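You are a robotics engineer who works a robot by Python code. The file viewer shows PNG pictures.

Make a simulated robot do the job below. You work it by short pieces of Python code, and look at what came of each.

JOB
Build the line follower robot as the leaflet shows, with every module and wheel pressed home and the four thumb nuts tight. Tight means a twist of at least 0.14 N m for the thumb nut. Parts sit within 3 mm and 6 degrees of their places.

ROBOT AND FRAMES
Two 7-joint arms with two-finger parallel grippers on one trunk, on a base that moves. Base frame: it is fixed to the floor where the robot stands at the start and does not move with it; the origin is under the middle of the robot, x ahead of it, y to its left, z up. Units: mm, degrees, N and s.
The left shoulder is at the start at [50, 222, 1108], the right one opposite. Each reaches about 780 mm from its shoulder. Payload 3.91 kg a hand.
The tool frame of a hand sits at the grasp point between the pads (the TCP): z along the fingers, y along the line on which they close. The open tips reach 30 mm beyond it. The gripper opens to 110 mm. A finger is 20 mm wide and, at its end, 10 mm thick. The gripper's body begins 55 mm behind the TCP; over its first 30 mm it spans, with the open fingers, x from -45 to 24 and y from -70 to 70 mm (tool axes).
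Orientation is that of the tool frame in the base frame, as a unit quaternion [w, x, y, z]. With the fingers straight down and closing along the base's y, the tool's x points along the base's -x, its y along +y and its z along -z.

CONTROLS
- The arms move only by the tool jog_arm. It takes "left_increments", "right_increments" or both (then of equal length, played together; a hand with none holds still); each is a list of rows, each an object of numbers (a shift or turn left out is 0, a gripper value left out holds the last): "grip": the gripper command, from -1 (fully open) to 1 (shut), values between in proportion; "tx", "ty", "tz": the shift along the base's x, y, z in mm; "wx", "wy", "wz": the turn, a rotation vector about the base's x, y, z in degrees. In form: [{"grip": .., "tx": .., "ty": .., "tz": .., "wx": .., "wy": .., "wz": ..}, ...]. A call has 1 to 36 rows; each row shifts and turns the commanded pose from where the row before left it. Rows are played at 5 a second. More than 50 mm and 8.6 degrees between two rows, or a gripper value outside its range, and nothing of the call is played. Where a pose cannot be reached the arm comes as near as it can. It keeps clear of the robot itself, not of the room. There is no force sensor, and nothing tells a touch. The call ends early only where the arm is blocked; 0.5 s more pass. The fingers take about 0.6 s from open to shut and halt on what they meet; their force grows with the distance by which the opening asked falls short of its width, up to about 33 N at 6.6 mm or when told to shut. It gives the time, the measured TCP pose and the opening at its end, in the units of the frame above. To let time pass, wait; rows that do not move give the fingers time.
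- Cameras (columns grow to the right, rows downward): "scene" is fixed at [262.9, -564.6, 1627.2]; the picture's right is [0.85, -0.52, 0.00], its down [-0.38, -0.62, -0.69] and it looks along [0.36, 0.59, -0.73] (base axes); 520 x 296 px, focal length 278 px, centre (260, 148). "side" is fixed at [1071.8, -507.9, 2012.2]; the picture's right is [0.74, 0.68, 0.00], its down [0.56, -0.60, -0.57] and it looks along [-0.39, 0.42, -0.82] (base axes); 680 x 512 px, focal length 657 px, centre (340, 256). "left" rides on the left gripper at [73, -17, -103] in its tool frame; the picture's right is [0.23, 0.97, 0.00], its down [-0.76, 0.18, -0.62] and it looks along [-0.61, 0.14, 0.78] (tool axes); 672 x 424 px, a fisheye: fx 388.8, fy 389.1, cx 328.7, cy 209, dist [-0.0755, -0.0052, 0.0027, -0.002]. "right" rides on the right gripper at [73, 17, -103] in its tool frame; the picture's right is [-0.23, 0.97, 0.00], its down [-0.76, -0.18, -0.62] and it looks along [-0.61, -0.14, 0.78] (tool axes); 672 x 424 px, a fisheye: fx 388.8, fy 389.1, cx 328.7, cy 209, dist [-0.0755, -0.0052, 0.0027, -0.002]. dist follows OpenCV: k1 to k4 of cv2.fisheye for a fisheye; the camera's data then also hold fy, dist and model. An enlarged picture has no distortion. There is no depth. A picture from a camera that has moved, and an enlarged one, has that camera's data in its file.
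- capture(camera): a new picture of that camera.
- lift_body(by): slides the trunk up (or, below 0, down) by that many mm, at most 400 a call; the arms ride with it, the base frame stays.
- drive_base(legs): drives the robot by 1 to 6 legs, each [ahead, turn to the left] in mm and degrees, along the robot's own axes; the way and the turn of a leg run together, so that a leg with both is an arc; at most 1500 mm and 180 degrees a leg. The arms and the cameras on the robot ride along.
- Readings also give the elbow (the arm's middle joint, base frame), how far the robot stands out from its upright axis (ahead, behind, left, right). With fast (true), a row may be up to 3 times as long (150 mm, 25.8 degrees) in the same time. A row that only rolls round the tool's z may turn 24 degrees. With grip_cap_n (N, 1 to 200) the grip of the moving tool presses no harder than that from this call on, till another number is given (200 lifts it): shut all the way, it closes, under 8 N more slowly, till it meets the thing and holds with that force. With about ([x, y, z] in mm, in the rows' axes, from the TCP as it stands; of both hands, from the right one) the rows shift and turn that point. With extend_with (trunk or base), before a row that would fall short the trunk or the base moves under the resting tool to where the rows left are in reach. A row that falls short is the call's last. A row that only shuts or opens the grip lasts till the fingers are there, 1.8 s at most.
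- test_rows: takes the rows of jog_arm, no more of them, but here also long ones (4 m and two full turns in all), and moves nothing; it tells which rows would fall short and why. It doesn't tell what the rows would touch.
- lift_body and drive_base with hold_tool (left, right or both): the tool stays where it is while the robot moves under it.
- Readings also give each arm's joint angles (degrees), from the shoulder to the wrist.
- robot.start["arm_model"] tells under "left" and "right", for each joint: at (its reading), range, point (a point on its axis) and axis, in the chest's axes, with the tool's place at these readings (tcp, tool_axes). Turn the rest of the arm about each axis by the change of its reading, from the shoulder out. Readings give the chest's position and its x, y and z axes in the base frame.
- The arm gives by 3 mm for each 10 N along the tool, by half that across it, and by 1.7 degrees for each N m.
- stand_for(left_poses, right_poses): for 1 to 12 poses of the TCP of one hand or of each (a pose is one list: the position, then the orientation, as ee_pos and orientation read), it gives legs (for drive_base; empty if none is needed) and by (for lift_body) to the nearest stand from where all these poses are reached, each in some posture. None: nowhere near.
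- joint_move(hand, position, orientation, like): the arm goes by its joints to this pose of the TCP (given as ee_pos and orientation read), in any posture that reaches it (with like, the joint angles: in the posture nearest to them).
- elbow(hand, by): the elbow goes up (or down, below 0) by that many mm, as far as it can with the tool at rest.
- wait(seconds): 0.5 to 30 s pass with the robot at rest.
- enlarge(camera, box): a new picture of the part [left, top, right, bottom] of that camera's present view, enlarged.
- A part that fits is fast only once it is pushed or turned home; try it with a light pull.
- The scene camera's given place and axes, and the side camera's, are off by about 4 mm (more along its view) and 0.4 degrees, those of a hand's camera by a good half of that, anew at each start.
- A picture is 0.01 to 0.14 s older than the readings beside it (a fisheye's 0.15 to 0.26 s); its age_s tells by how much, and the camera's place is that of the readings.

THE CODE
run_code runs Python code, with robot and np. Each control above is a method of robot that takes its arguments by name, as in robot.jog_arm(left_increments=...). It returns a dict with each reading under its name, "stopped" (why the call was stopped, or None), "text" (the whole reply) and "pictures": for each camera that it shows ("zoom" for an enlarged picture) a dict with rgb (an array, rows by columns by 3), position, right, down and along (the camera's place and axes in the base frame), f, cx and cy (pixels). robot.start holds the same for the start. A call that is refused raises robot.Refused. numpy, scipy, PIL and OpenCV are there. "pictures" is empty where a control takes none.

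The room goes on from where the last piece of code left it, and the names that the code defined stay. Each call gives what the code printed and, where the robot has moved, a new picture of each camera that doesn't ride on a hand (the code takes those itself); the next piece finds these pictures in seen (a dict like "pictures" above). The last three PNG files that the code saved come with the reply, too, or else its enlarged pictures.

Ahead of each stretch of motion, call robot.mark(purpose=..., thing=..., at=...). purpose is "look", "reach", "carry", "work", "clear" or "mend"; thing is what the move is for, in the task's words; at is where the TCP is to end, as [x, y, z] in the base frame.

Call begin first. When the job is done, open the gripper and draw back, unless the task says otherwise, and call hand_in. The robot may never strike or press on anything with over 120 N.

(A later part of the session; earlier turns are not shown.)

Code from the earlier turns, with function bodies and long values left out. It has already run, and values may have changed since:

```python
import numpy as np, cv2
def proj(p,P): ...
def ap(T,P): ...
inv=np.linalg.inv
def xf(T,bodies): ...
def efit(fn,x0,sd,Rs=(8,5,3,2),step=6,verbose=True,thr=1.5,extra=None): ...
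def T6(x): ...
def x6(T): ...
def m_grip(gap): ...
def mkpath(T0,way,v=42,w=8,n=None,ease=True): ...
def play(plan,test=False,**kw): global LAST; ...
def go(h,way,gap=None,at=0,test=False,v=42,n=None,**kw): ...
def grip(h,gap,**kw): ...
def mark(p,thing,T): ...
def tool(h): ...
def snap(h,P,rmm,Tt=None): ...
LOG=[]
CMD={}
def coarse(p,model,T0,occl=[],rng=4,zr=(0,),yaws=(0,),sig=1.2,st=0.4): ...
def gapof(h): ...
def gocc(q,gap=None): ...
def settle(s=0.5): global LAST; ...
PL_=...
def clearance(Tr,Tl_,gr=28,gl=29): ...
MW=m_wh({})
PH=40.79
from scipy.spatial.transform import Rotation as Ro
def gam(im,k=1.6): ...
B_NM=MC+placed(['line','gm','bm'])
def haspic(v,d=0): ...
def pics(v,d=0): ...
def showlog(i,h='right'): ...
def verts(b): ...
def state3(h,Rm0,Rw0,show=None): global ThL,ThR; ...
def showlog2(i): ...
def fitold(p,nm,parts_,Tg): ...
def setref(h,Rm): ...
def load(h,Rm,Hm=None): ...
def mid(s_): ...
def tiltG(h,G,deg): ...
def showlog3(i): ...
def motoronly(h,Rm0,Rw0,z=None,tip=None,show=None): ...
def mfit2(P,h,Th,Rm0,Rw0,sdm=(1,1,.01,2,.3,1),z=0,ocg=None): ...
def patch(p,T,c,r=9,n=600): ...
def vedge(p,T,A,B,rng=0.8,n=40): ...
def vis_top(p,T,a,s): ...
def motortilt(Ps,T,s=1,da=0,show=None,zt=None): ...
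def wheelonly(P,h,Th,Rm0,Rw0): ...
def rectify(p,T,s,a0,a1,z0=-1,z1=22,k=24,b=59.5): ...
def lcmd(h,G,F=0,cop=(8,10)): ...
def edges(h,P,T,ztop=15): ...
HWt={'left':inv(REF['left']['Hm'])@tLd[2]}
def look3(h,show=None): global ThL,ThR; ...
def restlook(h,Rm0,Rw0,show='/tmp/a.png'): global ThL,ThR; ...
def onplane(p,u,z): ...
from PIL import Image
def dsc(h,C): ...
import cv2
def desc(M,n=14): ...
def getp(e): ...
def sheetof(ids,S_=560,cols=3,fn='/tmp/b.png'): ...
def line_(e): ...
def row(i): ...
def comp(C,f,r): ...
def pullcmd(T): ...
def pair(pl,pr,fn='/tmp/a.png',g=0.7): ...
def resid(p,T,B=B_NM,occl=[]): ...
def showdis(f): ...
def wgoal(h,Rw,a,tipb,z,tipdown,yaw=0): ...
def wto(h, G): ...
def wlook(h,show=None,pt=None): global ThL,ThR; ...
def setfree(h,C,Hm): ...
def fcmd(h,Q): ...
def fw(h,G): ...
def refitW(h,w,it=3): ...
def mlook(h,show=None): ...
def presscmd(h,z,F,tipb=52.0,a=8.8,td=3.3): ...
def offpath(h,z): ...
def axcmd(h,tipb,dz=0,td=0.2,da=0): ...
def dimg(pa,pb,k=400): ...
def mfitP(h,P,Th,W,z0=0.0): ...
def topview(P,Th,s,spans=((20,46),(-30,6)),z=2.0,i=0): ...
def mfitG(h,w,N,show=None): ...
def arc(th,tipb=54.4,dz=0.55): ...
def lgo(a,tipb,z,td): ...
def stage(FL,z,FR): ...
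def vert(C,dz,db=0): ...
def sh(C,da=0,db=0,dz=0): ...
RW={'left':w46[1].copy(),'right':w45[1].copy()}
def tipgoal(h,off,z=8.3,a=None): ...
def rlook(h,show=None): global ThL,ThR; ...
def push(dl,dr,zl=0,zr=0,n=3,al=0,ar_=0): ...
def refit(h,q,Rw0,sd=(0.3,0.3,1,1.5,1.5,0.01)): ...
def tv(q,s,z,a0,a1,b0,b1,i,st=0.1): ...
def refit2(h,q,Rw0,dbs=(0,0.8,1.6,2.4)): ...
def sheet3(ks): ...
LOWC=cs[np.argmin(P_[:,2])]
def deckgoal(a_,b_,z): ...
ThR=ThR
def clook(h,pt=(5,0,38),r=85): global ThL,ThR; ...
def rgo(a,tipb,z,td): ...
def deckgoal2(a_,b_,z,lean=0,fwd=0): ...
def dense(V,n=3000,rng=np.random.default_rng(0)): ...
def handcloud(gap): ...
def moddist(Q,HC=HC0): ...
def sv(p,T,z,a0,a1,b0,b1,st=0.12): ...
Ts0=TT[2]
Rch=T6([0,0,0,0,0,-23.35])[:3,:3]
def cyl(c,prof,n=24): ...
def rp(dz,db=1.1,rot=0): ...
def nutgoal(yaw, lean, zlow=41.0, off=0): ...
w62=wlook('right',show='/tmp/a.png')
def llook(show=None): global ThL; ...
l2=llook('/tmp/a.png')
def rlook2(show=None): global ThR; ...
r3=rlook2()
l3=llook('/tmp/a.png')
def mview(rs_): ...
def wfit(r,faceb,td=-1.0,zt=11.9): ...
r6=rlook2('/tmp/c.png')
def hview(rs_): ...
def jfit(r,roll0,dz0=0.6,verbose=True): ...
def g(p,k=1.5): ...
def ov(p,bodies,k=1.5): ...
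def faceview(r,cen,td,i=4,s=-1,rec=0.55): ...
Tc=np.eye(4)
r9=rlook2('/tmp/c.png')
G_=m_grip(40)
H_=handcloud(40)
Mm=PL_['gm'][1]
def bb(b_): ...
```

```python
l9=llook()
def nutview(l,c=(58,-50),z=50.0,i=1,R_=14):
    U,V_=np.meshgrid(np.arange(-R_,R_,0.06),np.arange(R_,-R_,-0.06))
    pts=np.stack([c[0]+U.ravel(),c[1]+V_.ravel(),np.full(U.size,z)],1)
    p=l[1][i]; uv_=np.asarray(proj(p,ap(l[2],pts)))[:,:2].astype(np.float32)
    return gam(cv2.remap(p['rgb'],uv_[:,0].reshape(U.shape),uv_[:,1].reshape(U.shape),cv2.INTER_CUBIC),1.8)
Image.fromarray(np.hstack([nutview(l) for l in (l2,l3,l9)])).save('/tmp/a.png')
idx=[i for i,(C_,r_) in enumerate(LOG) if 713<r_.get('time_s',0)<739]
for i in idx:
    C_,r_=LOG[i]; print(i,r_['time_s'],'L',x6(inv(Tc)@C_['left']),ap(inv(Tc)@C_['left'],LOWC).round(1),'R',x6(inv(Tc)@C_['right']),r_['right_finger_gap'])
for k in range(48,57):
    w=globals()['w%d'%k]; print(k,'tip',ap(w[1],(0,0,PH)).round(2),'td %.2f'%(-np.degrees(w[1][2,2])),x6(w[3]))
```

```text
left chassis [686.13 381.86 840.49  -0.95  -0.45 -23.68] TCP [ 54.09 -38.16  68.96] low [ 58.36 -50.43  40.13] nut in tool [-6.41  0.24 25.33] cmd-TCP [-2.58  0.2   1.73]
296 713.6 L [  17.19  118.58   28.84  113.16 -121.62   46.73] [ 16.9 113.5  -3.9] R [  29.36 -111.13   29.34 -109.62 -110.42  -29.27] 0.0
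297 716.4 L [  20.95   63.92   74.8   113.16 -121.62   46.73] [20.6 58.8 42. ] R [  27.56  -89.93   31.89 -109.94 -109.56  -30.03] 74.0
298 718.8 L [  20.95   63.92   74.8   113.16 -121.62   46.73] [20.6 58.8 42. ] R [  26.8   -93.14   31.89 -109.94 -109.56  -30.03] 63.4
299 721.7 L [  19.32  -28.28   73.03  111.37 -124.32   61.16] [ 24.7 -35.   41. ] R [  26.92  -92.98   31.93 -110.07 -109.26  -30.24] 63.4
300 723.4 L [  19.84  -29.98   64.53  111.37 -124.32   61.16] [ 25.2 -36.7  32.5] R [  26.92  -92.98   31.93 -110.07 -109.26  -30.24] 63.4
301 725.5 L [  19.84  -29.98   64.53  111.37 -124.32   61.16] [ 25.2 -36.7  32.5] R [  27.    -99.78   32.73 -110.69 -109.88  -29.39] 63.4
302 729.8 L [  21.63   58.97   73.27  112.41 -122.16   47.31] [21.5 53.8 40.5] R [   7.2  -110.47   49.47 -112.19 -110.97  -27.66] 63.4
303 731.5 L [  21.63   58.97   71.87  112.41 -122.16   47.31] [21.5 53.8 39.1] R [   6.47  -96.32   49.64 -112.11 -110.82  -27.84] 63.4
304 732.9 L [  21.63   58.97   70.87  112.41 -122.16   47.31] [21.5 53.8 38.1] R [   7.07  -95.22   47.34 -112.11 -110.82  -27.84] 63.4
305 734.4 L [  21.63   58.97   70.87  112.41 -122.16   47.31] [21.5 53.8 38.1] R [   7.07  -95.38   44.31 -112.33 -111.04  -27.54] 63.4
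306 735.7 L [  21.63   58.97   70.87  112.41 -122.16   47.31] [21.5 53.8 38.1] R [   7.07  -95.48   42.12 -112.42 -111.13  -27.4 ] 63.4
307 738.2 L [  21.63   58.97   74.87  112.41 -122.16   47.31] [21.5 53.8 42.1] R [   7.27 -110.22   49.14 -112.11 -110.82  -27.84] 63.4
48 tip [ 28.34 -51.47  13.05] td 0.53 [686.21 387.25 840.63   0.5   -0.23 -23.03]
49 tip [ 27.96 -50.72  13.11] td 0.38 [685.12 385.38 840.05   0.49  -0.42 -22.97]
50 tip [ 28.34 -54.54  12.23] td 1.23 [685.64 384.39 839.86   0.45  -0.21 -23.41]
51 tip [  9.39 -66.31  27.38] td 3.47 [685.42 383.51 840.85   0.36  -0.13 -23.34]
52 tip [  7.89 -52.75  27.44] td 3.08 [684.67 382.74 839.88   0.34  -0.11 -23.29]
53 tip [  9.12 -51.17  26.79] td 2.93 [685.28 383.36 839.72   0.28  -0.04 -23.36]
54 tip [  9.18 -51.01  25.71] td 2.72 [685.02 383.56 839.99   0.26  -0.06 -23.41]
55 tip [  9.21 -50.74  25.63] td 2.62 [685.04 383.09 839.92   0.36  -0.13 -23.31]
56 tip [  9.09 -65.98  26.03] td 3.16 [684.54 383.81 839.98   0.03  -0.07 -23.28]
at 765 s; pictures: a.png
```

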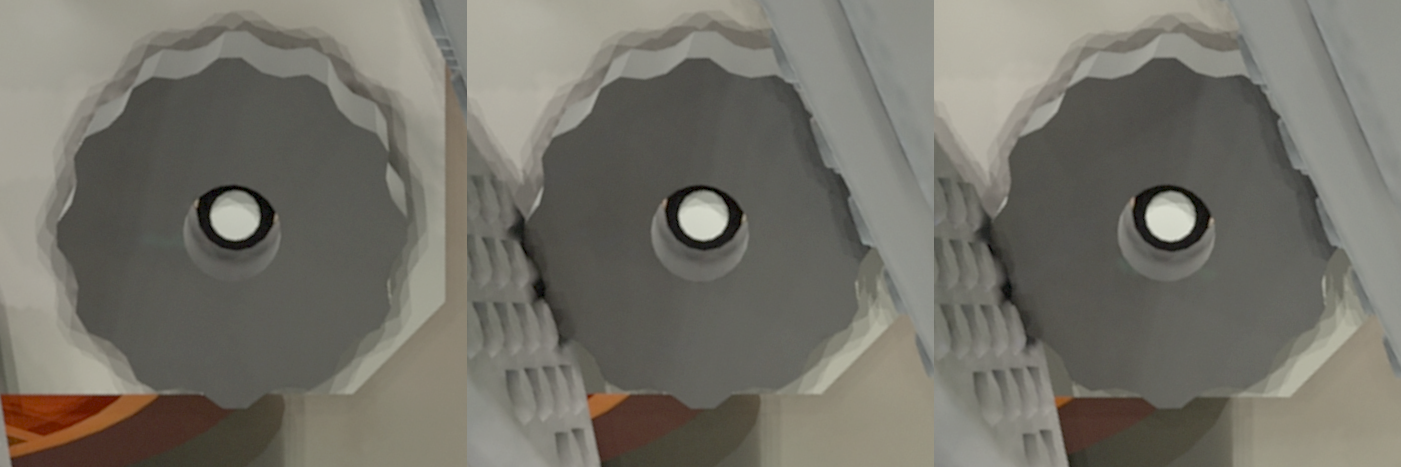

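```python
def underpose(psi,delta,cam,gap,corner=(-1.0,-51.5,21.0),roll=0):
    # finger direction inward, turned psi toward the rear, delta downward; cam=-1: camera on the front side
    z=np.array([np.sin(np.radians(psi))*np.cos(np.radians(delta)),np.cos(np.radians(psi))*np.cos(np.radians(delta)),-np.sin(np.radians(delta))])
    rear=np.array([np.cos(np.radians(psi)),-np.sin(np.radians(psi)),0]); upv=np.cross(rear,z); upv*=np.sign(upv[2])
    rear,upv=rear*np.cos(np.radians(roll))-upv*np.sin(np.radians(roll)),upv*np.cos(np.radians(roll))+rear*np.sin(np.radians(roll))
    x=cam*rear; y=np.cross(z,x); Q=np.eye(4); Q[:3,:3]=np.stack([x,y,z],1)
    Q[:3,3]=np.array(corner)-(rear*10-upv*(gap/2+10)+z*30)
    return Q
setfree('right',CMD['right'],r9[1])
for cam in (-1,1):
    for psi in (10,22):
        Q=underpose(psi,8,cam,60); Qp=Q.copy(); Qp[:3,3]-=Q[:3,2]*30
        mid=r9[1].copy(); mid[:3,3]+=np.array([-10,-45,45])
        P_=ap(Q,handcloud(60))
        print(cam,psi,'TCP',Q[:3,3].round(0),'min z %.0f'%P_[:,2].min(),'clr %.0f'%clearance(Q,l9[0],60,20),moddist(Q,handcloud(60)))
        r=go('right',[fcmd('right',mid),fcmd('right',Qp),fcmd('right',Q)],test=True)
```

```text
-1 10 TCP [-15. -74.  65.] min z 16 clr 14 {'drv': 53.7, 'ctl': 34.7, 'buz': 10.6, 'us': 41.4, 'nuts': 25.2}
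16 rows: every row is in reach
-1 22 TCP [-19. -70.  65.] min z 16 clr 11 {'drv': 49.7, 'ctl': 34.6, 'buz': 9.1, 'us': 40.4, 'nuts': 20.8}
16 rows: right hand would fall short: row 11 (row 11: joint 5 at its end (1 is at the shoulder); short by 8.0 mm and 6.0 degrees; another posture of the arm reaches the last pose; with extend_with the robot looks for a place from which the rows are in reach)
1 10 TCP [-15. -74.  65.] min z 16 clr 14 {'drv': 53.7, 'ctl': 34.7, 'buz': 10.6, 'us': 41.4, 'nuts': 25.4}
17 rows: every row is in reach
1 22 TCP [-19. -70.  65.] min z 16 clr 11 {'drv': 49.7, 'ctl': 34.6, 'buz': 9.1, 'us': 40.4, 'nuts': 20.8}
18 rows: every row is in reach
at 765 s; pictures: scene, side
```

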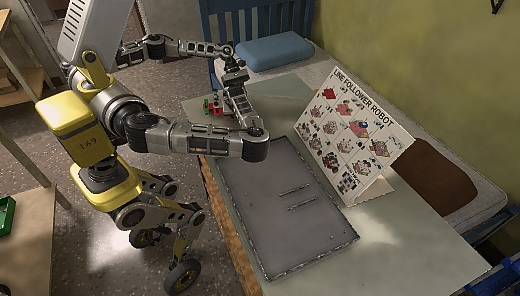

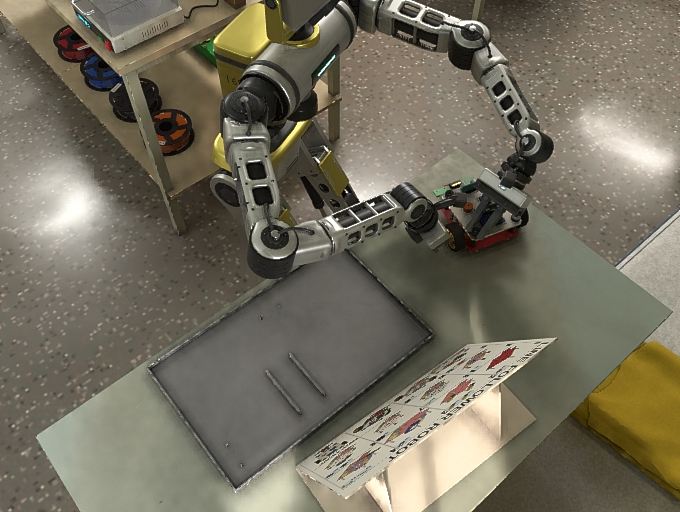

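```python
from scipy.spatial import ConvexHull
def sd(V,Pts):
    eq=ConvexHull(V).equations; return (Pts@eq[:,:3].T+eq[:,3]).max(1).min()
def fingerpts(gap,sg):
    pts=[]
    for (z0,z1,hx,th) in ((7,30,10,10),(-55,7,12,16)):
        X,Y,Z=np.meshgrid(np.arange(-hx,hx+.1,1),np.arange(0,th+.1,1),np.arange(z0,z1+.1,1))
        pts.append(np.stack([X.ravel(),sg*(gap/2+Y.ravel()),Z.ravel()],1))
    return np.vstack(pts)
DECKV=[b_ for b_ in B_NM if isinstance(b_,np.ndarray) and abs(b_[:,2].min()-34.5)<0.2 and b_[:,0].min()<-70][0]
Wn=wgoal('right',r6[0],28.1,50.7,12.3,-1)
NM=T6([8,-49.96,1.1,0,0,0])
def chk(Q,gap):
    F=ap(Q,fingerpts(gap,-1))
    return 'tyre %.1f deck %.1f gearbox %.1f can %.1f cap %.1f'%(sd(ap(Wn,MW[0]),F),sd(DECKV,F),sd(ap(NM,Mm[0]),F),sd(ap(NM,Mm[1]),F),sd(ap(NM,Mm[2]),F))
print(ap(NM,Mm[1])[:,1:].round(1)[::2].tolist())
for psi in (15,20,25):
  for dl in (3,7):
    for gap in (60,72):
        Q=underpose(psi,dl,-1,gap,corner=(-1,-52,21.1),roll=2)
        print(psi,dl,gap,chk(Q,gap),'clr %.0f'%clearance(Q,l9[0],gap,20),'buz',moddist(Q,handcloud(gap))['buz'])
```

```text
[[-56.0, 5.1], [-56.0, 1.6], [-59.5, 17.1], [-44.0, 5.1], [-44.0, 1.6], [-40.4, 17.1], [-56.0, 5.1], [-56.0, 1.6], [-59.5, 17.1], [-44.0, 5.1], [-44.0, 1.6], [-40.4, 17.1]]
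15 3 60 tyre 1.3 deck 1.8 gearbox 2.9 can 0.5 cap 1.4 clr 17 buz 10.4
15 3 72 tyre 1.3 deck 1.8 gearbox 2.9 can 0.5 cap 1.4 clr 9 buz 10.2
15 7 60 tyre 1.6 deck 0.5 gearbox 2.9 can 0.5 cap 1.4 clr 13 buz 10.0
15 7 72 tyre 1.6 deck 0.5 gearbox 2.9 can 0.5 cap 1.4 clr 5 buz 9.9
20 3 60 tyre 3.2 deck 1.7 gearbox 2.9 can 0.5 cap 1.4 clr 16 buz 9.5
20 3 72 tyre 3.2 deck 1.7 gearbox 2.9 can 0.5 cap 1.4 clr 8 buz 9.6
20 7 60 tyre 3.6 deck 0.3 gearbox 2.9 can 0.5 cap 1.4 clr 12 buz 9.2
20 7 72 tyre 3.6 deck 0.3 gearbox 2.9 can 0.5 cap 1.4 clr 4 buz 9.0
25 3 60 tyre 5.2 deck 1.4 gearbox 2.9 can 0.5 cap 1.5 clr 15 buz 8.7
25 3 72 tyre 5.2 deck 1.4 gearbox 2.9 can 0.5 cap 1.5 clr 6 buz 8.5
25 7 60 tyre 5.5 deck -0.1 gearbox 2.9 can 0.5 cap 1.5 clr 12 buz 8.4
25 7 72 tyre 5.5 deck -0.1 gearbox 2.9 can 0.5 cap 1.5 clr 3 buz 8.3
at 765 s; pictures: none, as the robot has not moved
```

```python
C3=[C_ for C_,r_ in LOG if abs(r_.get('time_s',0)-754.5)<0.2][0]
setfree('right',C3['right'],r3[1])
Qg_=wgoal('right',w62[0],28.2,50.9,12.9,-0.8)@inv(HWt['right'])
Qb_=Qg_.copy(); Qb_[1,3]=-122
print('clr',clearance(Qg_,l3[0],75,20), Qg_[:3,3])
Cg=fcmd('right',Qg_); Cb=fcmd('right',Qb_)
mark('mend','right motor',Cg)
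pL=mkpath(CMD['left'],[C3['left']],n=3)
pR=mkpath(CMD['right'],[Cb],n=2)+[Cb]*3+mkpath(Cb,[Cg],n=4)
pL=[CMD['left']]+pL+[pL[-1]]*(len(pR)-len(pL)-1)
play({'left':(pL,{}),'right':(pR,{1:75})}); settle()
RW['right']=wgoal('right',RW['right'],28.2,50.9,12.9,-0.8)
r10=rlook2('/tmp/c.png'); J10=jfit(r10,-1,1.1)
```

```text
clr 20.97561458542191 [ 28.27 -95.31  31.67]
 t=766.8 left cmd [718.94 327.48 909.29] psi 86.4 off [ 1.6 -0.7  0.8] [-0.1  0.2  0.3] gap 20.1 J [  88    4 -100   47  -42   66  -77]
 t=766.8 right cmd [673.11 284.71 872.19] psi -113.9 off [-0.8  0.9 -2.1] [-0.4 -0.4  0.3] gap 74.7 J [  82   48  -94  109 -105   51   12]
right wheel tip [ 28.24 -51.07  12.97] face [ 28.4  -91.86  12.55] hub gap 0.54 tipdown -0.59 yaw -0.22 | motor da 0.74 out 0.53 z -0.19 roll -0.91 yaw -0.23
   corner [ 27.08 -70.87  10.23] off face -20.99 cmd-TCP [-0.74 -0.83  1.1 ] chassis [686.02 383.48 839.93   0.14  -0.27 -23.46] tool tilt 31.73
motor da -0.08 in 0.13 z 1.64 rollin -0.70 pitch 1.20 yaw 0.15 | wheel face [ 28.41 -91.85  12.54] tipdown -0.60 rel [-0.04 -0.   -0.41  0.11  0.08  0.  ]
at 767 s; pictures: scene, side, c.png
```

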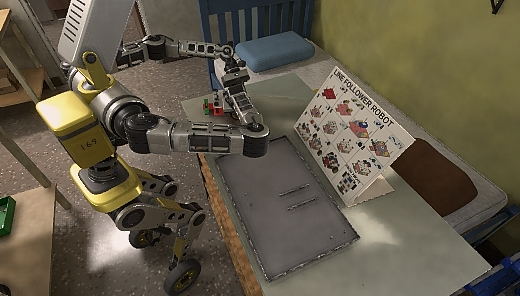

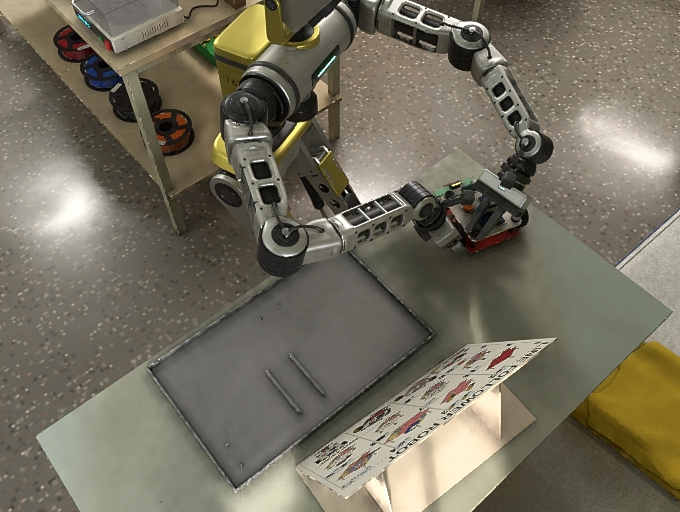

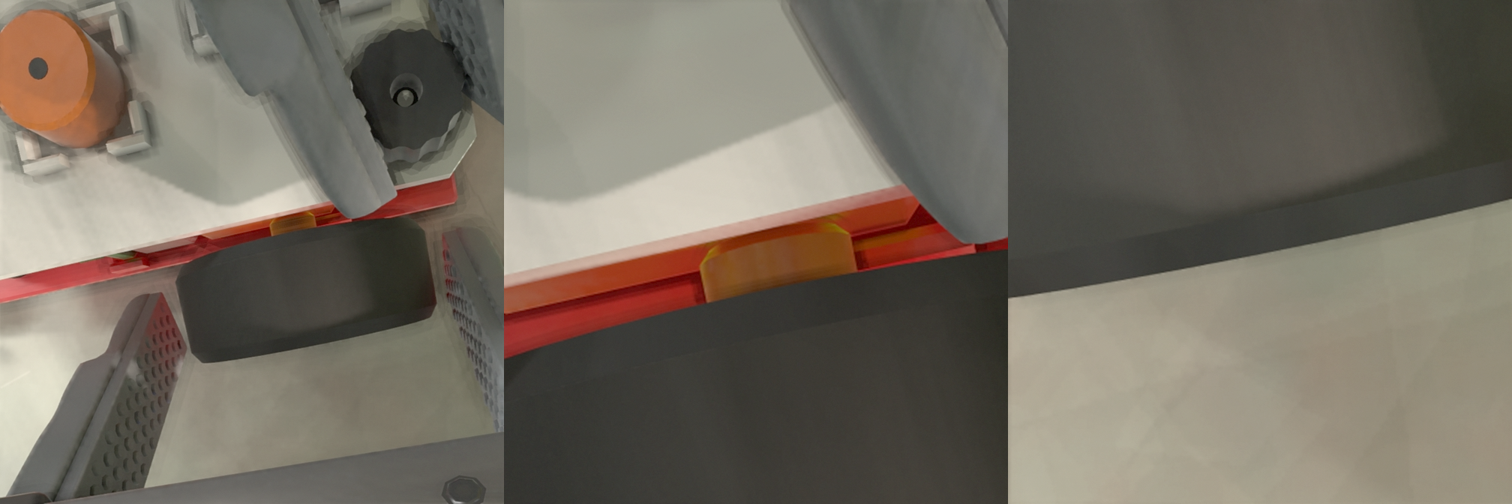

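```python
C0=sh(CMD['right'],1.2,0,0.6)
go('right',[C0],n=1)
grip('right',0,grip_cap_n=12); settle()
r11=rlook2()
go('right',[sh(C0,0,0,6.0)],n=4); settle()
RW['right'][2,3]+=6
r12=rlook2('/tmp/c.png'); J12=jfit(r12,-0.7,7.0)
```

```text
t=767.7 right cmd [674.22 284.24 872.79] psi -113.9 off [-1.1  1.3 -3.5] [-0.4 -0.4  0.3] gap 74.7 J [  81   48  -94  109 -105   51   12]
 t=769.4 right cmd [674.22 284.24 872.79] psi -113.9 off [-0.   0.3 -1.5] [-0.4 -0.4  0.2] gap 64.1 J [  81   48  -94  109 -105   51   12]
right wheel tip [ 28.36 -51.01  13.46] face [ 28.39 -91.79  12.65] hub gap 0.48 tipdown -1.14 yaw -0.04 | motor da 0.22 out -0.20 z 0.10 roll 1.03 yaw 0.21
   corner [ 28.78 -71.49  10.01] off face -20.31 cmd-TCP [-1.21 -0.22  1.91] chassis [685.94 383.82 840.4    0.1   -0.28 -23.4 ] tool tilt 31.71
 t=771.1 right cmd [674.22 284.24 878.79] psi -113.9 off [ 0.1  0.8 -2.5] [-0.4 -0.3  0.2] gap 64.1 J [  82   48  -93  109 -104   52   12]
right wheel tip [ 28.67 -50.49  18.88] face [ 28.69 -91.28  18.22] hub gap -0.04 tipdown -0.92 yaw -0.04 | motor da 0.39 out -0.27 z 0.16 roll -0.42 yaw -0.68
   corner [ 28.98 -70.81  16.89] off face -20.47 cmd-TCP [-1.41 -0.91  1.01] chassis [686.01 383.81 839.49   0.12  -0.29 -23.45] tool tilt 31.68
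motor da 0.34 in 0.15 z 7.73 rollin -0.54 pitch 2.98 yaw -0.59 | wheel face [ 28.63 -91.36  18.15] tipdown -0.75 rel [-0.03  0.01  0.29 -0.19  0.65  0.  ]
at 772 s; pictures: scene, side, c.png
```

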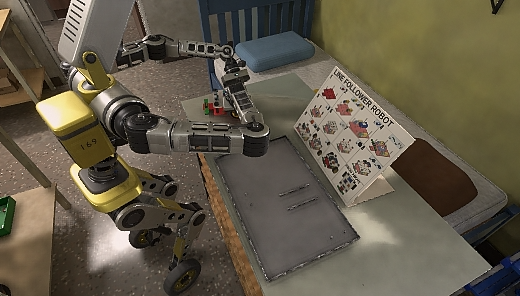

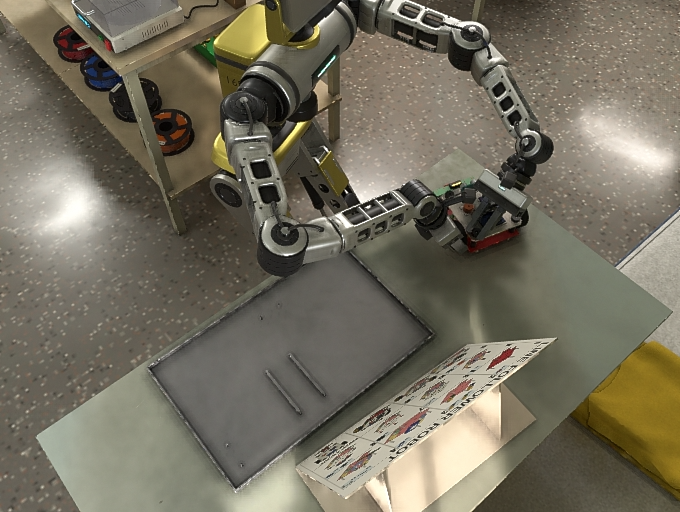

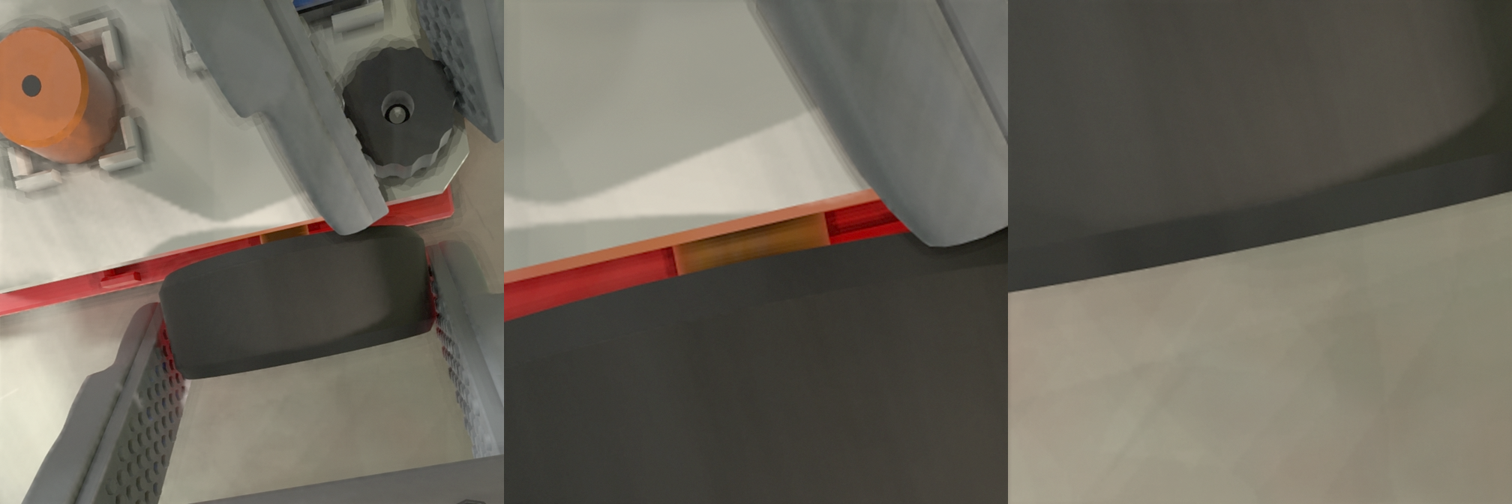

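```python
Ca=sh(CMD['right'],-0.2,-0.5,-1.0); Cb=sh(Ca,0,0,-5.3)
play({'right':(mkpath(CMD['right'],[Ca],n=2)+mkpath(Ca,[Cb],n=5),{})}); settle()
RW['right'][2,3]-=6
r13=rlook2('/tmp/c.png')
Image.fromarray(np.vstack([topview(r[2],r[3],-1,((-30,10),(20,46)),z=0.5,i=0)[:180] for r in (r10,r11,r13)])).save('/tmp/b.png')
```

```text
t=773.5 right cmd [673.83 283.86 872.49] psi -113.9 off [ 0.7  0.6 -2.2] [-0.4 -0.3  0.2] gap 64.1 J [  81   48  -94  108 -105   51   12]
right wheel tip [ 28.75 -50.42  14.3 ] face [ 28.78 -91.19  13.24] hub gap -0.12 tipdown -1.50 yaw -0.04 | motor da -0.10 out -0.08 z 0.58 roll -1.22 yaw -0.46
   corner [ 28.53 -71.08  10.64] off face -20.11 cmd-TCP [-1.18 -1.14  0.96] chassis [686.7  384.11 840.59   0.12  -0.32 -23.45] tool tilt 31.67
at 774 s; pictures: scene, side, c.png, b.png
```

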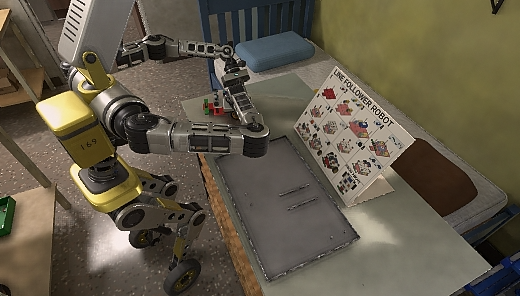

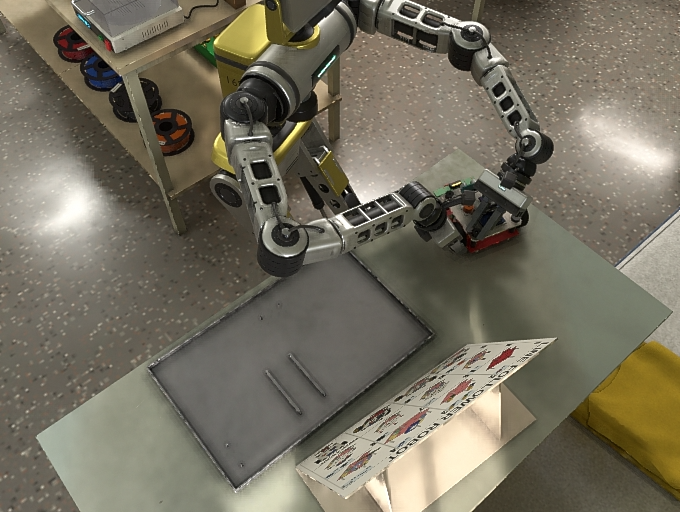

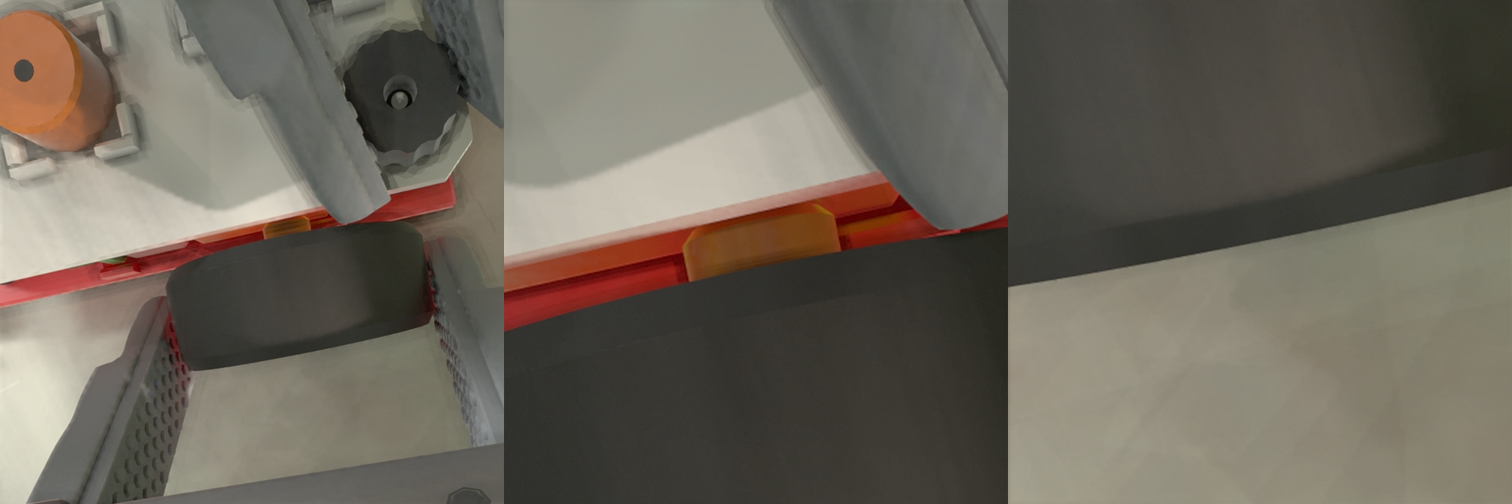

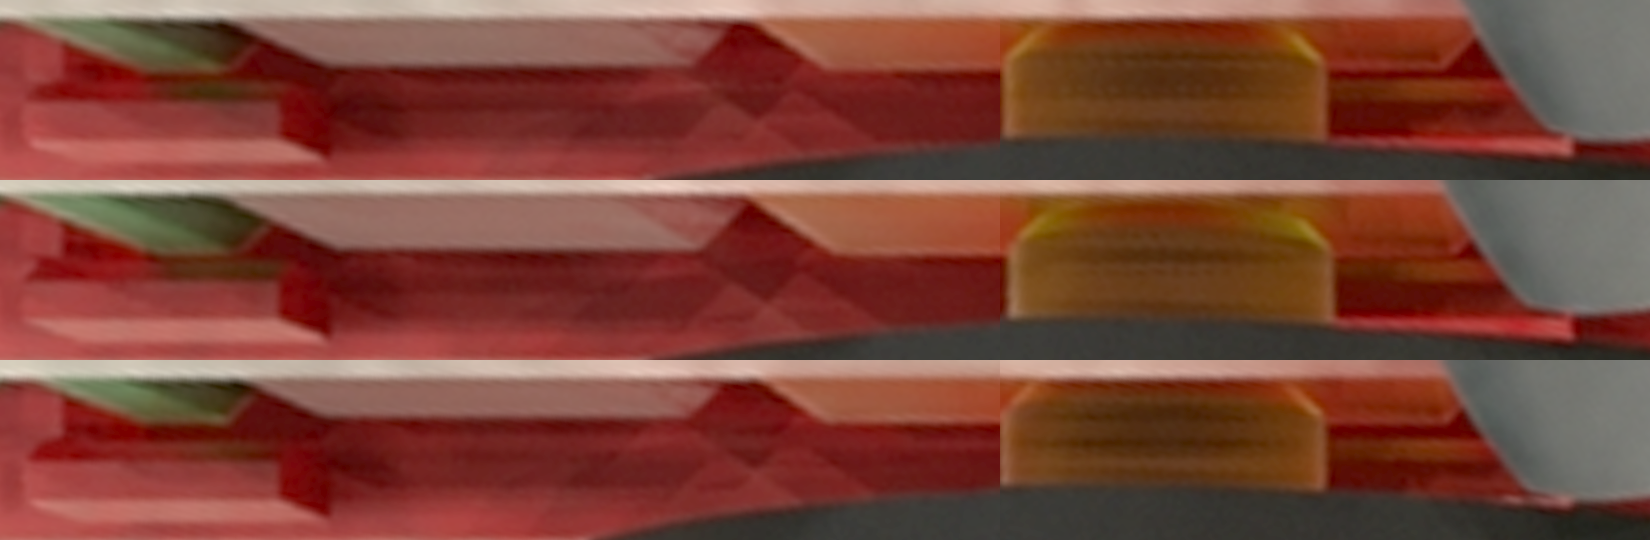

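```python
setfree('right',CMD['right'],r13[1])
H0=r13[1].copy()
QU=underpose(20,5,-1,60,corner=(-1.5,-52,21.6),roll=2)
QP=QU.copy(); QP[:3,3]-=QU[:3,2]*24
H1=H0.copy(); H1[:3,3]+=np.array([0,-30,6])
from scipy.spatial.transform import Slerp
def mix(A,B,t):
    M_=np.eye(4); M_[:3,:3]=Slerp([0,1],Ro.from_matrix([A[:3,:3],B[:3,:3]]))(t).as_matrix(); M_[:3,3]=A[:3,3]*(1-t)+B[:3,3]*t; return M_
H2=mix(H1,QP,0.5); H2[:3,3]=[8,-135,58]
H3=mix(H1,QP,0.92); H3[:3,3]=QP[:3,3]-QU[:3,2]*14+np.array([0,0,1])
path=mkpath(H0,[H1],n=3)+mkpath(H1,[H2,H3,QP],n=17)
TY=ap(Wn,MW[0])
for i,Q in enumerate(path):
    gp=75 if i<12 else 60
    P_=ap(Q,handcloud(gp)); print(i,Q[:3,3].round(0),'minz %.0f tyre %.0f deck %.0f left %.0f'%(P_[:,2].min(),sd(TY,P_),sd(DECKV,P_),clearance(Q,l3[0],gp,20)))
pR=[fcmd('right',Q) for Q in path]
r=play({'right':(pR,{})},test=True)
```

```text
0 [  29. -104.   33.] minz 1 tyre 5 deck 18 left 27
1 [  29. -119.   36.] minz 4 tyre 6 deck 30 left 38
2 [  29. -125.   37.] minz 5 tyre 11 deck 37 left 43
3 [  28. -127.   38.] minz 5 tyre 13 deck 38 left 44
4 [  27. -129.   41.] minz 5 tyre 14 deck 38 left 43
5 [  25. -132.   44.] minz 4 tyre 16 deck 39 left 39
6 [  23. -133.   47.] minz 4 tyre 17 deck 38 left 34
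7 [  20. -134.   50.] minz 3 tyre 19 deck 37 left 31
8 [  17. -135.   52.] minz 3 tyre 21 deck 36 left 28
9 [  13. -135.   55.] minz 3 tyre 23 deck 35 left 27
10 [  10. -135.   57.] minz 4 tyre 24 deck 35 left 28
11 [   5. -135.   59.] minz 4 tyre 24 deck 36 left 32
12 [  -1. -133.   61.] minz 11 tyre 22 deck 36 left 36
13 [  -9. -130.   64.] minz 14 tyre 22 deck 38 left 40
14 [ -18. -126.   66.] minz 16 tyre 21 deck 36 left 44
15 [ -25. -121.   67.] minz 19 tyre 19 deck 30 left 48
16 [ -30. -115.   68.] minz 21 tyre 16 deck 23 left 43
17 [ -31. -109.   69.] minz 18 tyre 15 deck 16 left 39
18 [ -29. -101.   67.] minz 15 tyre 9 deck 8 left 34
19 [-27. -96.  66.] minz 14 tyre 6 deck 3 left 31
20 rows: every row is in reach
at 774 s; pictures: scene, side
```

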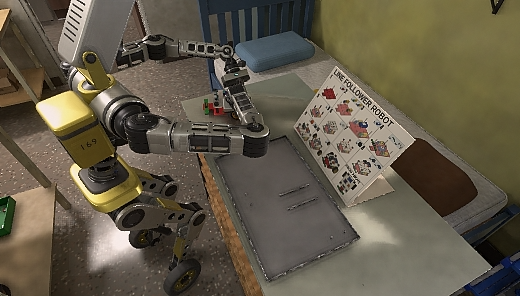

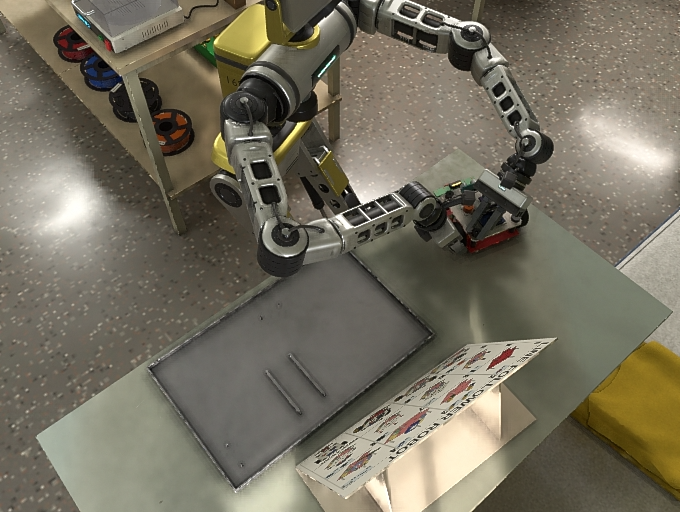

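```python
QP=QU.copy(); QP[:3,3]-=QU[:3,2]*27
path=mkpath(H0,[H1],n=3)+mkpath(H1,[H2,H3,QP],n=17)
pR=[fcmd('right',Q) for Q in path]
grip('right',75)
mark('mend','right motor',pR[-1])
play({'right':(pR,{10:60})},grip_cap_n=200); settle()
pr=robot.capture(camera='right')['pictures']['right']['rgb']; Image.fromarray(gam(pr,1.3)).save('/tmp/a.png')
Tt=tool('right'); Image.fromarray(gam(snap('right',ap(ThR,(-8,-60,22)),45,Tt)['rgb'],1.5)).save('/tmp/b.png')
```

```text
t=774.5 right cmd [673.83 283.86 872.49] psi -113.9 off [ 0.9  0.5 -2. ] [-0.4 -0.3  0.2] gap 74.9 J [  81   48  -93  108 -105   51   12]
 t=779.4 right cmd [620.59 302.73 908.3 ] psi -68.8 off [ 0.6 -0.8 -3.3] [-0.2 -0.7 -0.2] gap 59.8 J [  -8   17  -19  128 -155   29  -98]
at 780 s; pictures: scene, side, a.png, b.png
```

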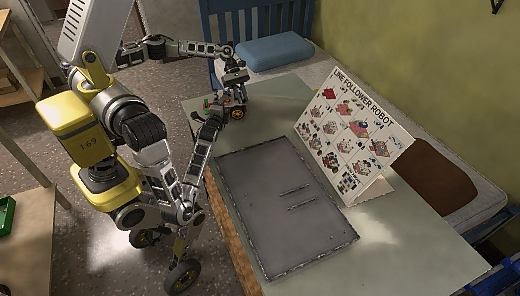

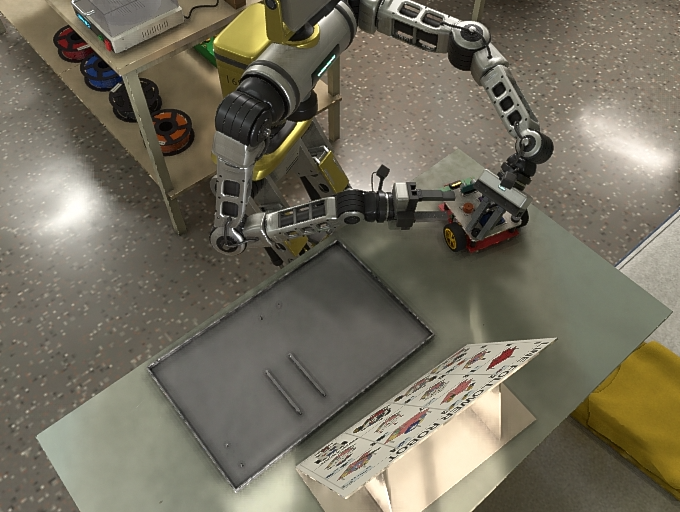

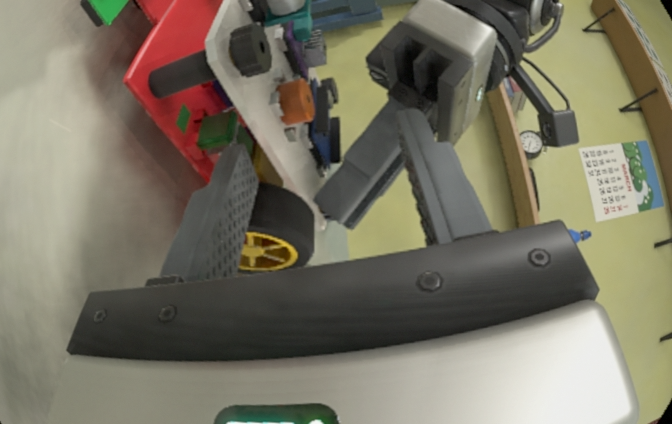

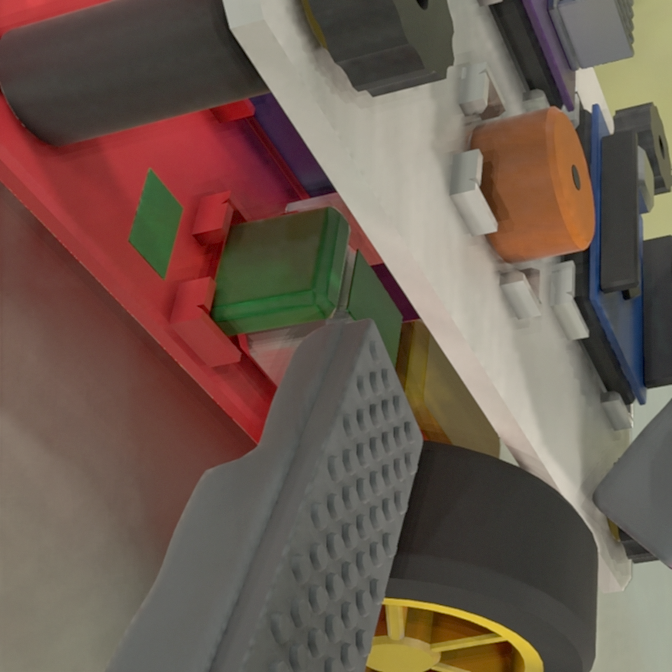

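```python
MST=np.array([0,0,1.2,0.7,0.5,0.])   # motor state: da, db, dz, roll(+ = outward), pitch, yaw
N0=T6([8,-49.96,0,0,0,0]); Wrel=inv(N0)@wgoal('right',r6[0],28.1,50.75,11.85,0)
def ulook(show=None,rng=5):
    global ThR,MST
    h='right'; Tt=tool(h); Th=ThR; Mm=PL_['gm'][1]
    P=[snap(h,ap(Th,(-25,-45,25)),75,Tt),snap(h,ap(Th,(-18,-54,14)),26,Tt),snap(h,ap(Th,(22,-80,18)),45,Tt)]
    oc=gocc(P[0])+xf(tool('left'),m_grip(gapof('left')))
    Th=coarse(P[0],B_NM,Th,oc+xf(Th@N0@T6(MST),Mm)+xf(Th@N0@T6(MST)@Wrel,MW),rng,(-1,0,1))
    def fn(x):
        T=Th@T6(x[:6]); M_=T@N0@T6(MST+x[6:12]); B=xf(T,B_NM)+xf(M_,Mm)+xf(M_@Wrel@T6(x[12:]),MW)+oc
        return [(p,B) for p in P]
    x=efit(fn,np.zeros(18),(2,2,2,0.8,0.8,0.8)+(0.4,0.4,1,1.5,1.5,0.4)+(0.2,0.2,0.3,0.4,0.4,0.01),Rs=(12,9,7,5,3,2,2),step=4,verbose=False)
    V=fn(x); Th=Th@T6(x[:6]); MST=MST+x[6:12]; ThR=Th; Hm=inv(Th)@Tt; gp=gapof('right')
    print('motor da %.2f db %.2f z %.2f rollout %.2f pitch %.2f yaw %.2f'%tuple(MST),'wheel rel',x[12:].round(2))
    print('pad tip edge',ap(Hm,np.array([[-10,-gp/2,30],[10,-gp/2,30]])).round(2).tolist(),'delta %.2f roll %.2f'%(-np.degrees(np.arcsin(Hm[2,2])),np.degrees(np.arcsin(Hm[2,0]))),'gap',gp,'cmd-TCP',(Rch.T@(CMD[h][:3,3]-Ts0[:3,3])-Hm[:3,3]).round(2),'chassis',x6(Th))
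    if show: Image.fromarray(np.hstack([ov(*V[0]),ov(*V[1])])).save(show)
    return Hm,P,Th,V
u1=ulook('/tmp/a.png'); u1=ulook('/tmp/a.png',2)
Image.fromarray(np.hstack([gam(u1[1][1]['rgb'],1.6),gam(u1[1][2]['rgb'],1.6)])).save('/tmp/b.png')
```

```text
motor da 0.30 db 0.77 z 0.94 rollout 1.31 pitch 1.29 yaw 0.11 wheel rel [ 0.19 -0.45  0.21  0.44 -0.06 -0.  ]
pad tip edge [[-10.76, -77.61, 33.11], [-29.56, -70.81, 33.78]] delta 4.71 roll 1.92 gap 59.8 cmd-TCP [-0.5   0.13  2.02] chassis [686.78 383.84 840.52   0.05  -0.05 -23.35]
motor da 0.78 db 1.32 z 0.72 rollout 1.45 pitch 1.19 yaw 0.20 wheel rel [ 0.17 -0.42  0.11  0.41  0.08 -0.  ]
pad tip edge [[-10.76, -77.52, 33.03], [-29.56, -70.71, 33.69]] delta 4.68 roll 1.88 gap 59.8 cmd-TCP [-0.46  0.03  2.11] chassis [686.67 383.79 840.56   0.04   0.01 -23.32]
at 780 s; pictures: a.png, b.png
```

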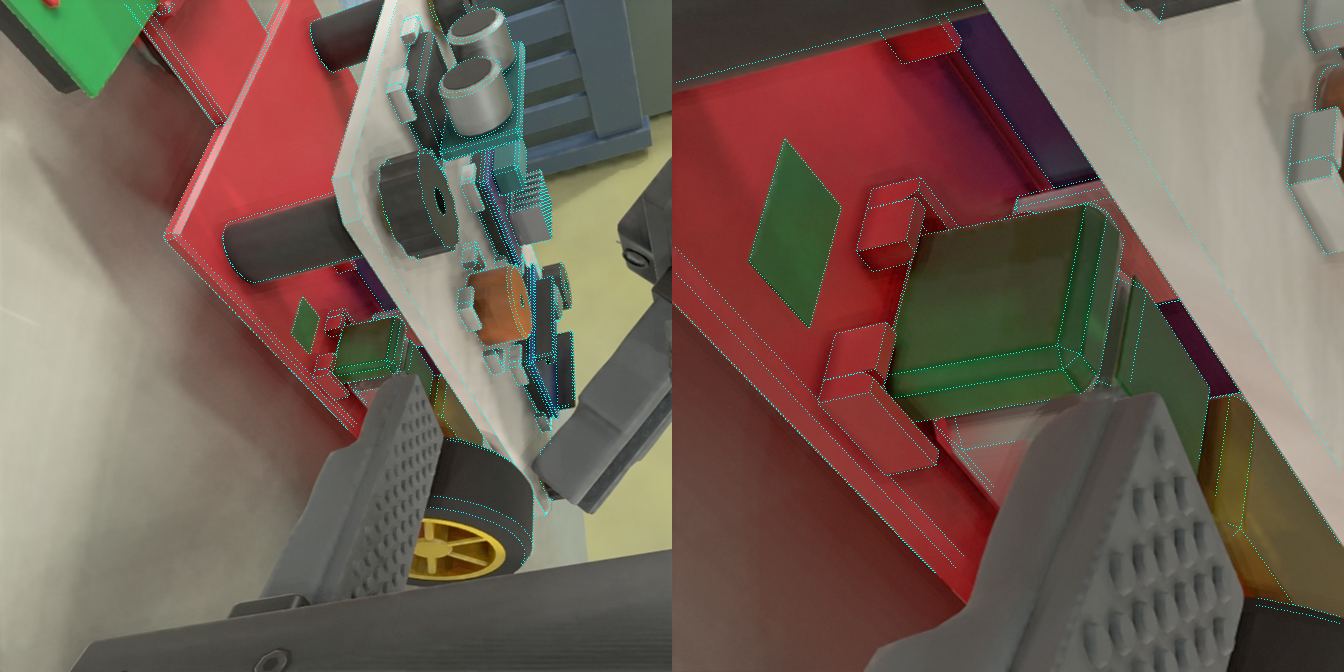

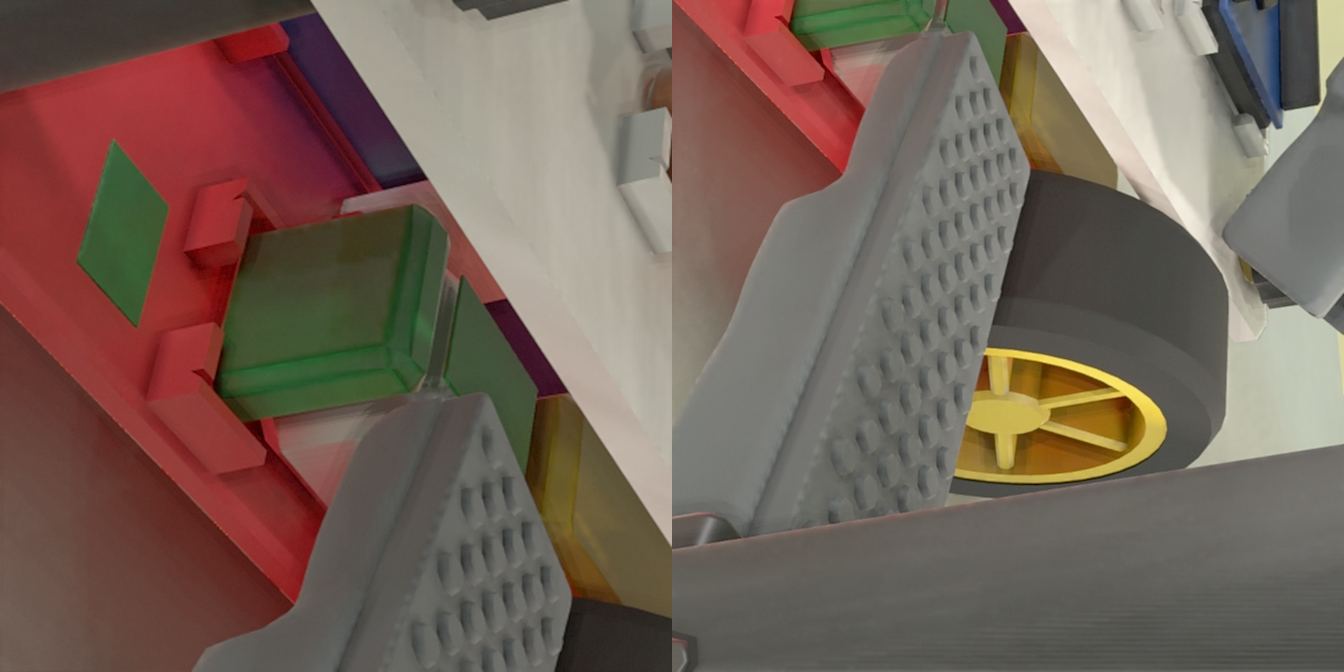

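```python
p=u1[1][1]; Tt=tool('right')
def ray(p,u,v):
    d=np.array(p['along'])+np.array(p['right'])*(u-p['cx'])/p['f']+np.array(p['down'])*(v-p['cy'])/p['f']
    return np.array(p['position'],float),d
def onplane(p,u,v,ax,val,T):
    o,d=ray(p,u,v); Ti=inv(T); o=ap(Ti,o); d=Ti[:3,:3]@d; return o+d*(val-o[ax])/d[ax]
for uv_ in ((485,395),(572,600),(385,672)): print('pad',onplane(p,*uv_,1,-29.9,Tt).round(1))
for uv_ in ((485,395),(445,393),(410,394),(385,400),(365,415),(345,450),(325,520),(300,600),(270,622),(205,648)): print('side',uv_,(onplane(p,*uv_,0,10,Tt)+[0,29.9,0]).round(1),(onplane(p,*uv_,0,7,Tt)+[0,29.9,0]).round(1))
print('right cam in tool',ap(inv(Tt),np.array(p['position'],float)).round(1))
```

```text
pad [ 10.4 -29.9  27.4]
pad [ -8.9 -29.9  27.8]
pad [ 10.3 -29.9  -6.9]
side (485, 395) [10.  -0.3 28.2] [ 7.  -2.6 34.5]
side (445, 393) [10.  -3.8 30. ] [ 7.  -6.3 36.3]
side (410, 394) [10.  -6.9 31.1] [ 7.  -9.6 37.4]
side (385, 400) [10.  -8.9 30.9] [  7.  -11.7  37.3]
side (365, 415) [ 10.  -10.1  29.1] [  7.  -12.9  35.4]
side (345, 450) [ 10.  -10.5  24. ] [  7.  -13.3  30.1]
side (325, 520) [10.  -9.5 14.1] [  7.  -12.3  19.7]
side (300, 600) [10.  -8.7  4. ] [  7.  -11.4   9.1]
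side (270, 622) [ 10.  -10.2   2. ] [  7. -13.   7.]
side (205, 648) [ 10.  -14.3   0.3] [  7.  -17.3   5.3]
right cam in tool [  73.7   19.2 -104.5]
at 780 s; pictures: none, as the robot has not moved
```

```python
setfree('right',CMD['right'],u1[0])
QU=underpose(20,3.5,-1,59.8,corner=(-0.7,-49.5,22.2),roll=0.8)
def back(Q,d): 
    B=Q.copy(); v=Q[:3,2].copy(); v[2]=0; B[:3,3]-=v/np.linalg.norm(v)*d; return B
print(chk(QU,59.8))
Ca=fcmd('right',back(QU,25)); Cb=fcmd('right',back(QU,13))
play({'right':(mkpath(CMD['right'],[Ca],n=2)+mkpath(Ca,[Cb],n=4),{})}); settle()
MST=np.array([0,0.2,1.2,1.0,1.2,0.])
u2=ulook('/tmp/a.png',3)
```

```text
tyre 3.1 deck 0.6 gearbox 2.7 can 1.6 cap 2.2
 t=781.5 right cmd [631.6  315.37 906.71] psi -62.2 off [-0.7  0.4 -1.9] [-0.3 -0.5  0.1] gap 59.8 J [  -7   11  -18  125 -151   30 -108]
motor da 0.12 db 0.60 z 0.60 rollout 0.97 pitch 1.96 yaw 0.06 wheel rel [ 0.08 -0.12  0.22  0.3  -0.13 -0.  ]
pad tip edge [[-5.67, -61.91, 32.65], [-24.48, -55.11, 32.91]] delta 3.64 roll 0.73 gap 59.8 cmd-TCP [0.34 0.73 1.58] chassis [687.25 384.71 840.8    0.02   0.05 -23.23]
at 782 s; pictures: scene, side, a.png
```

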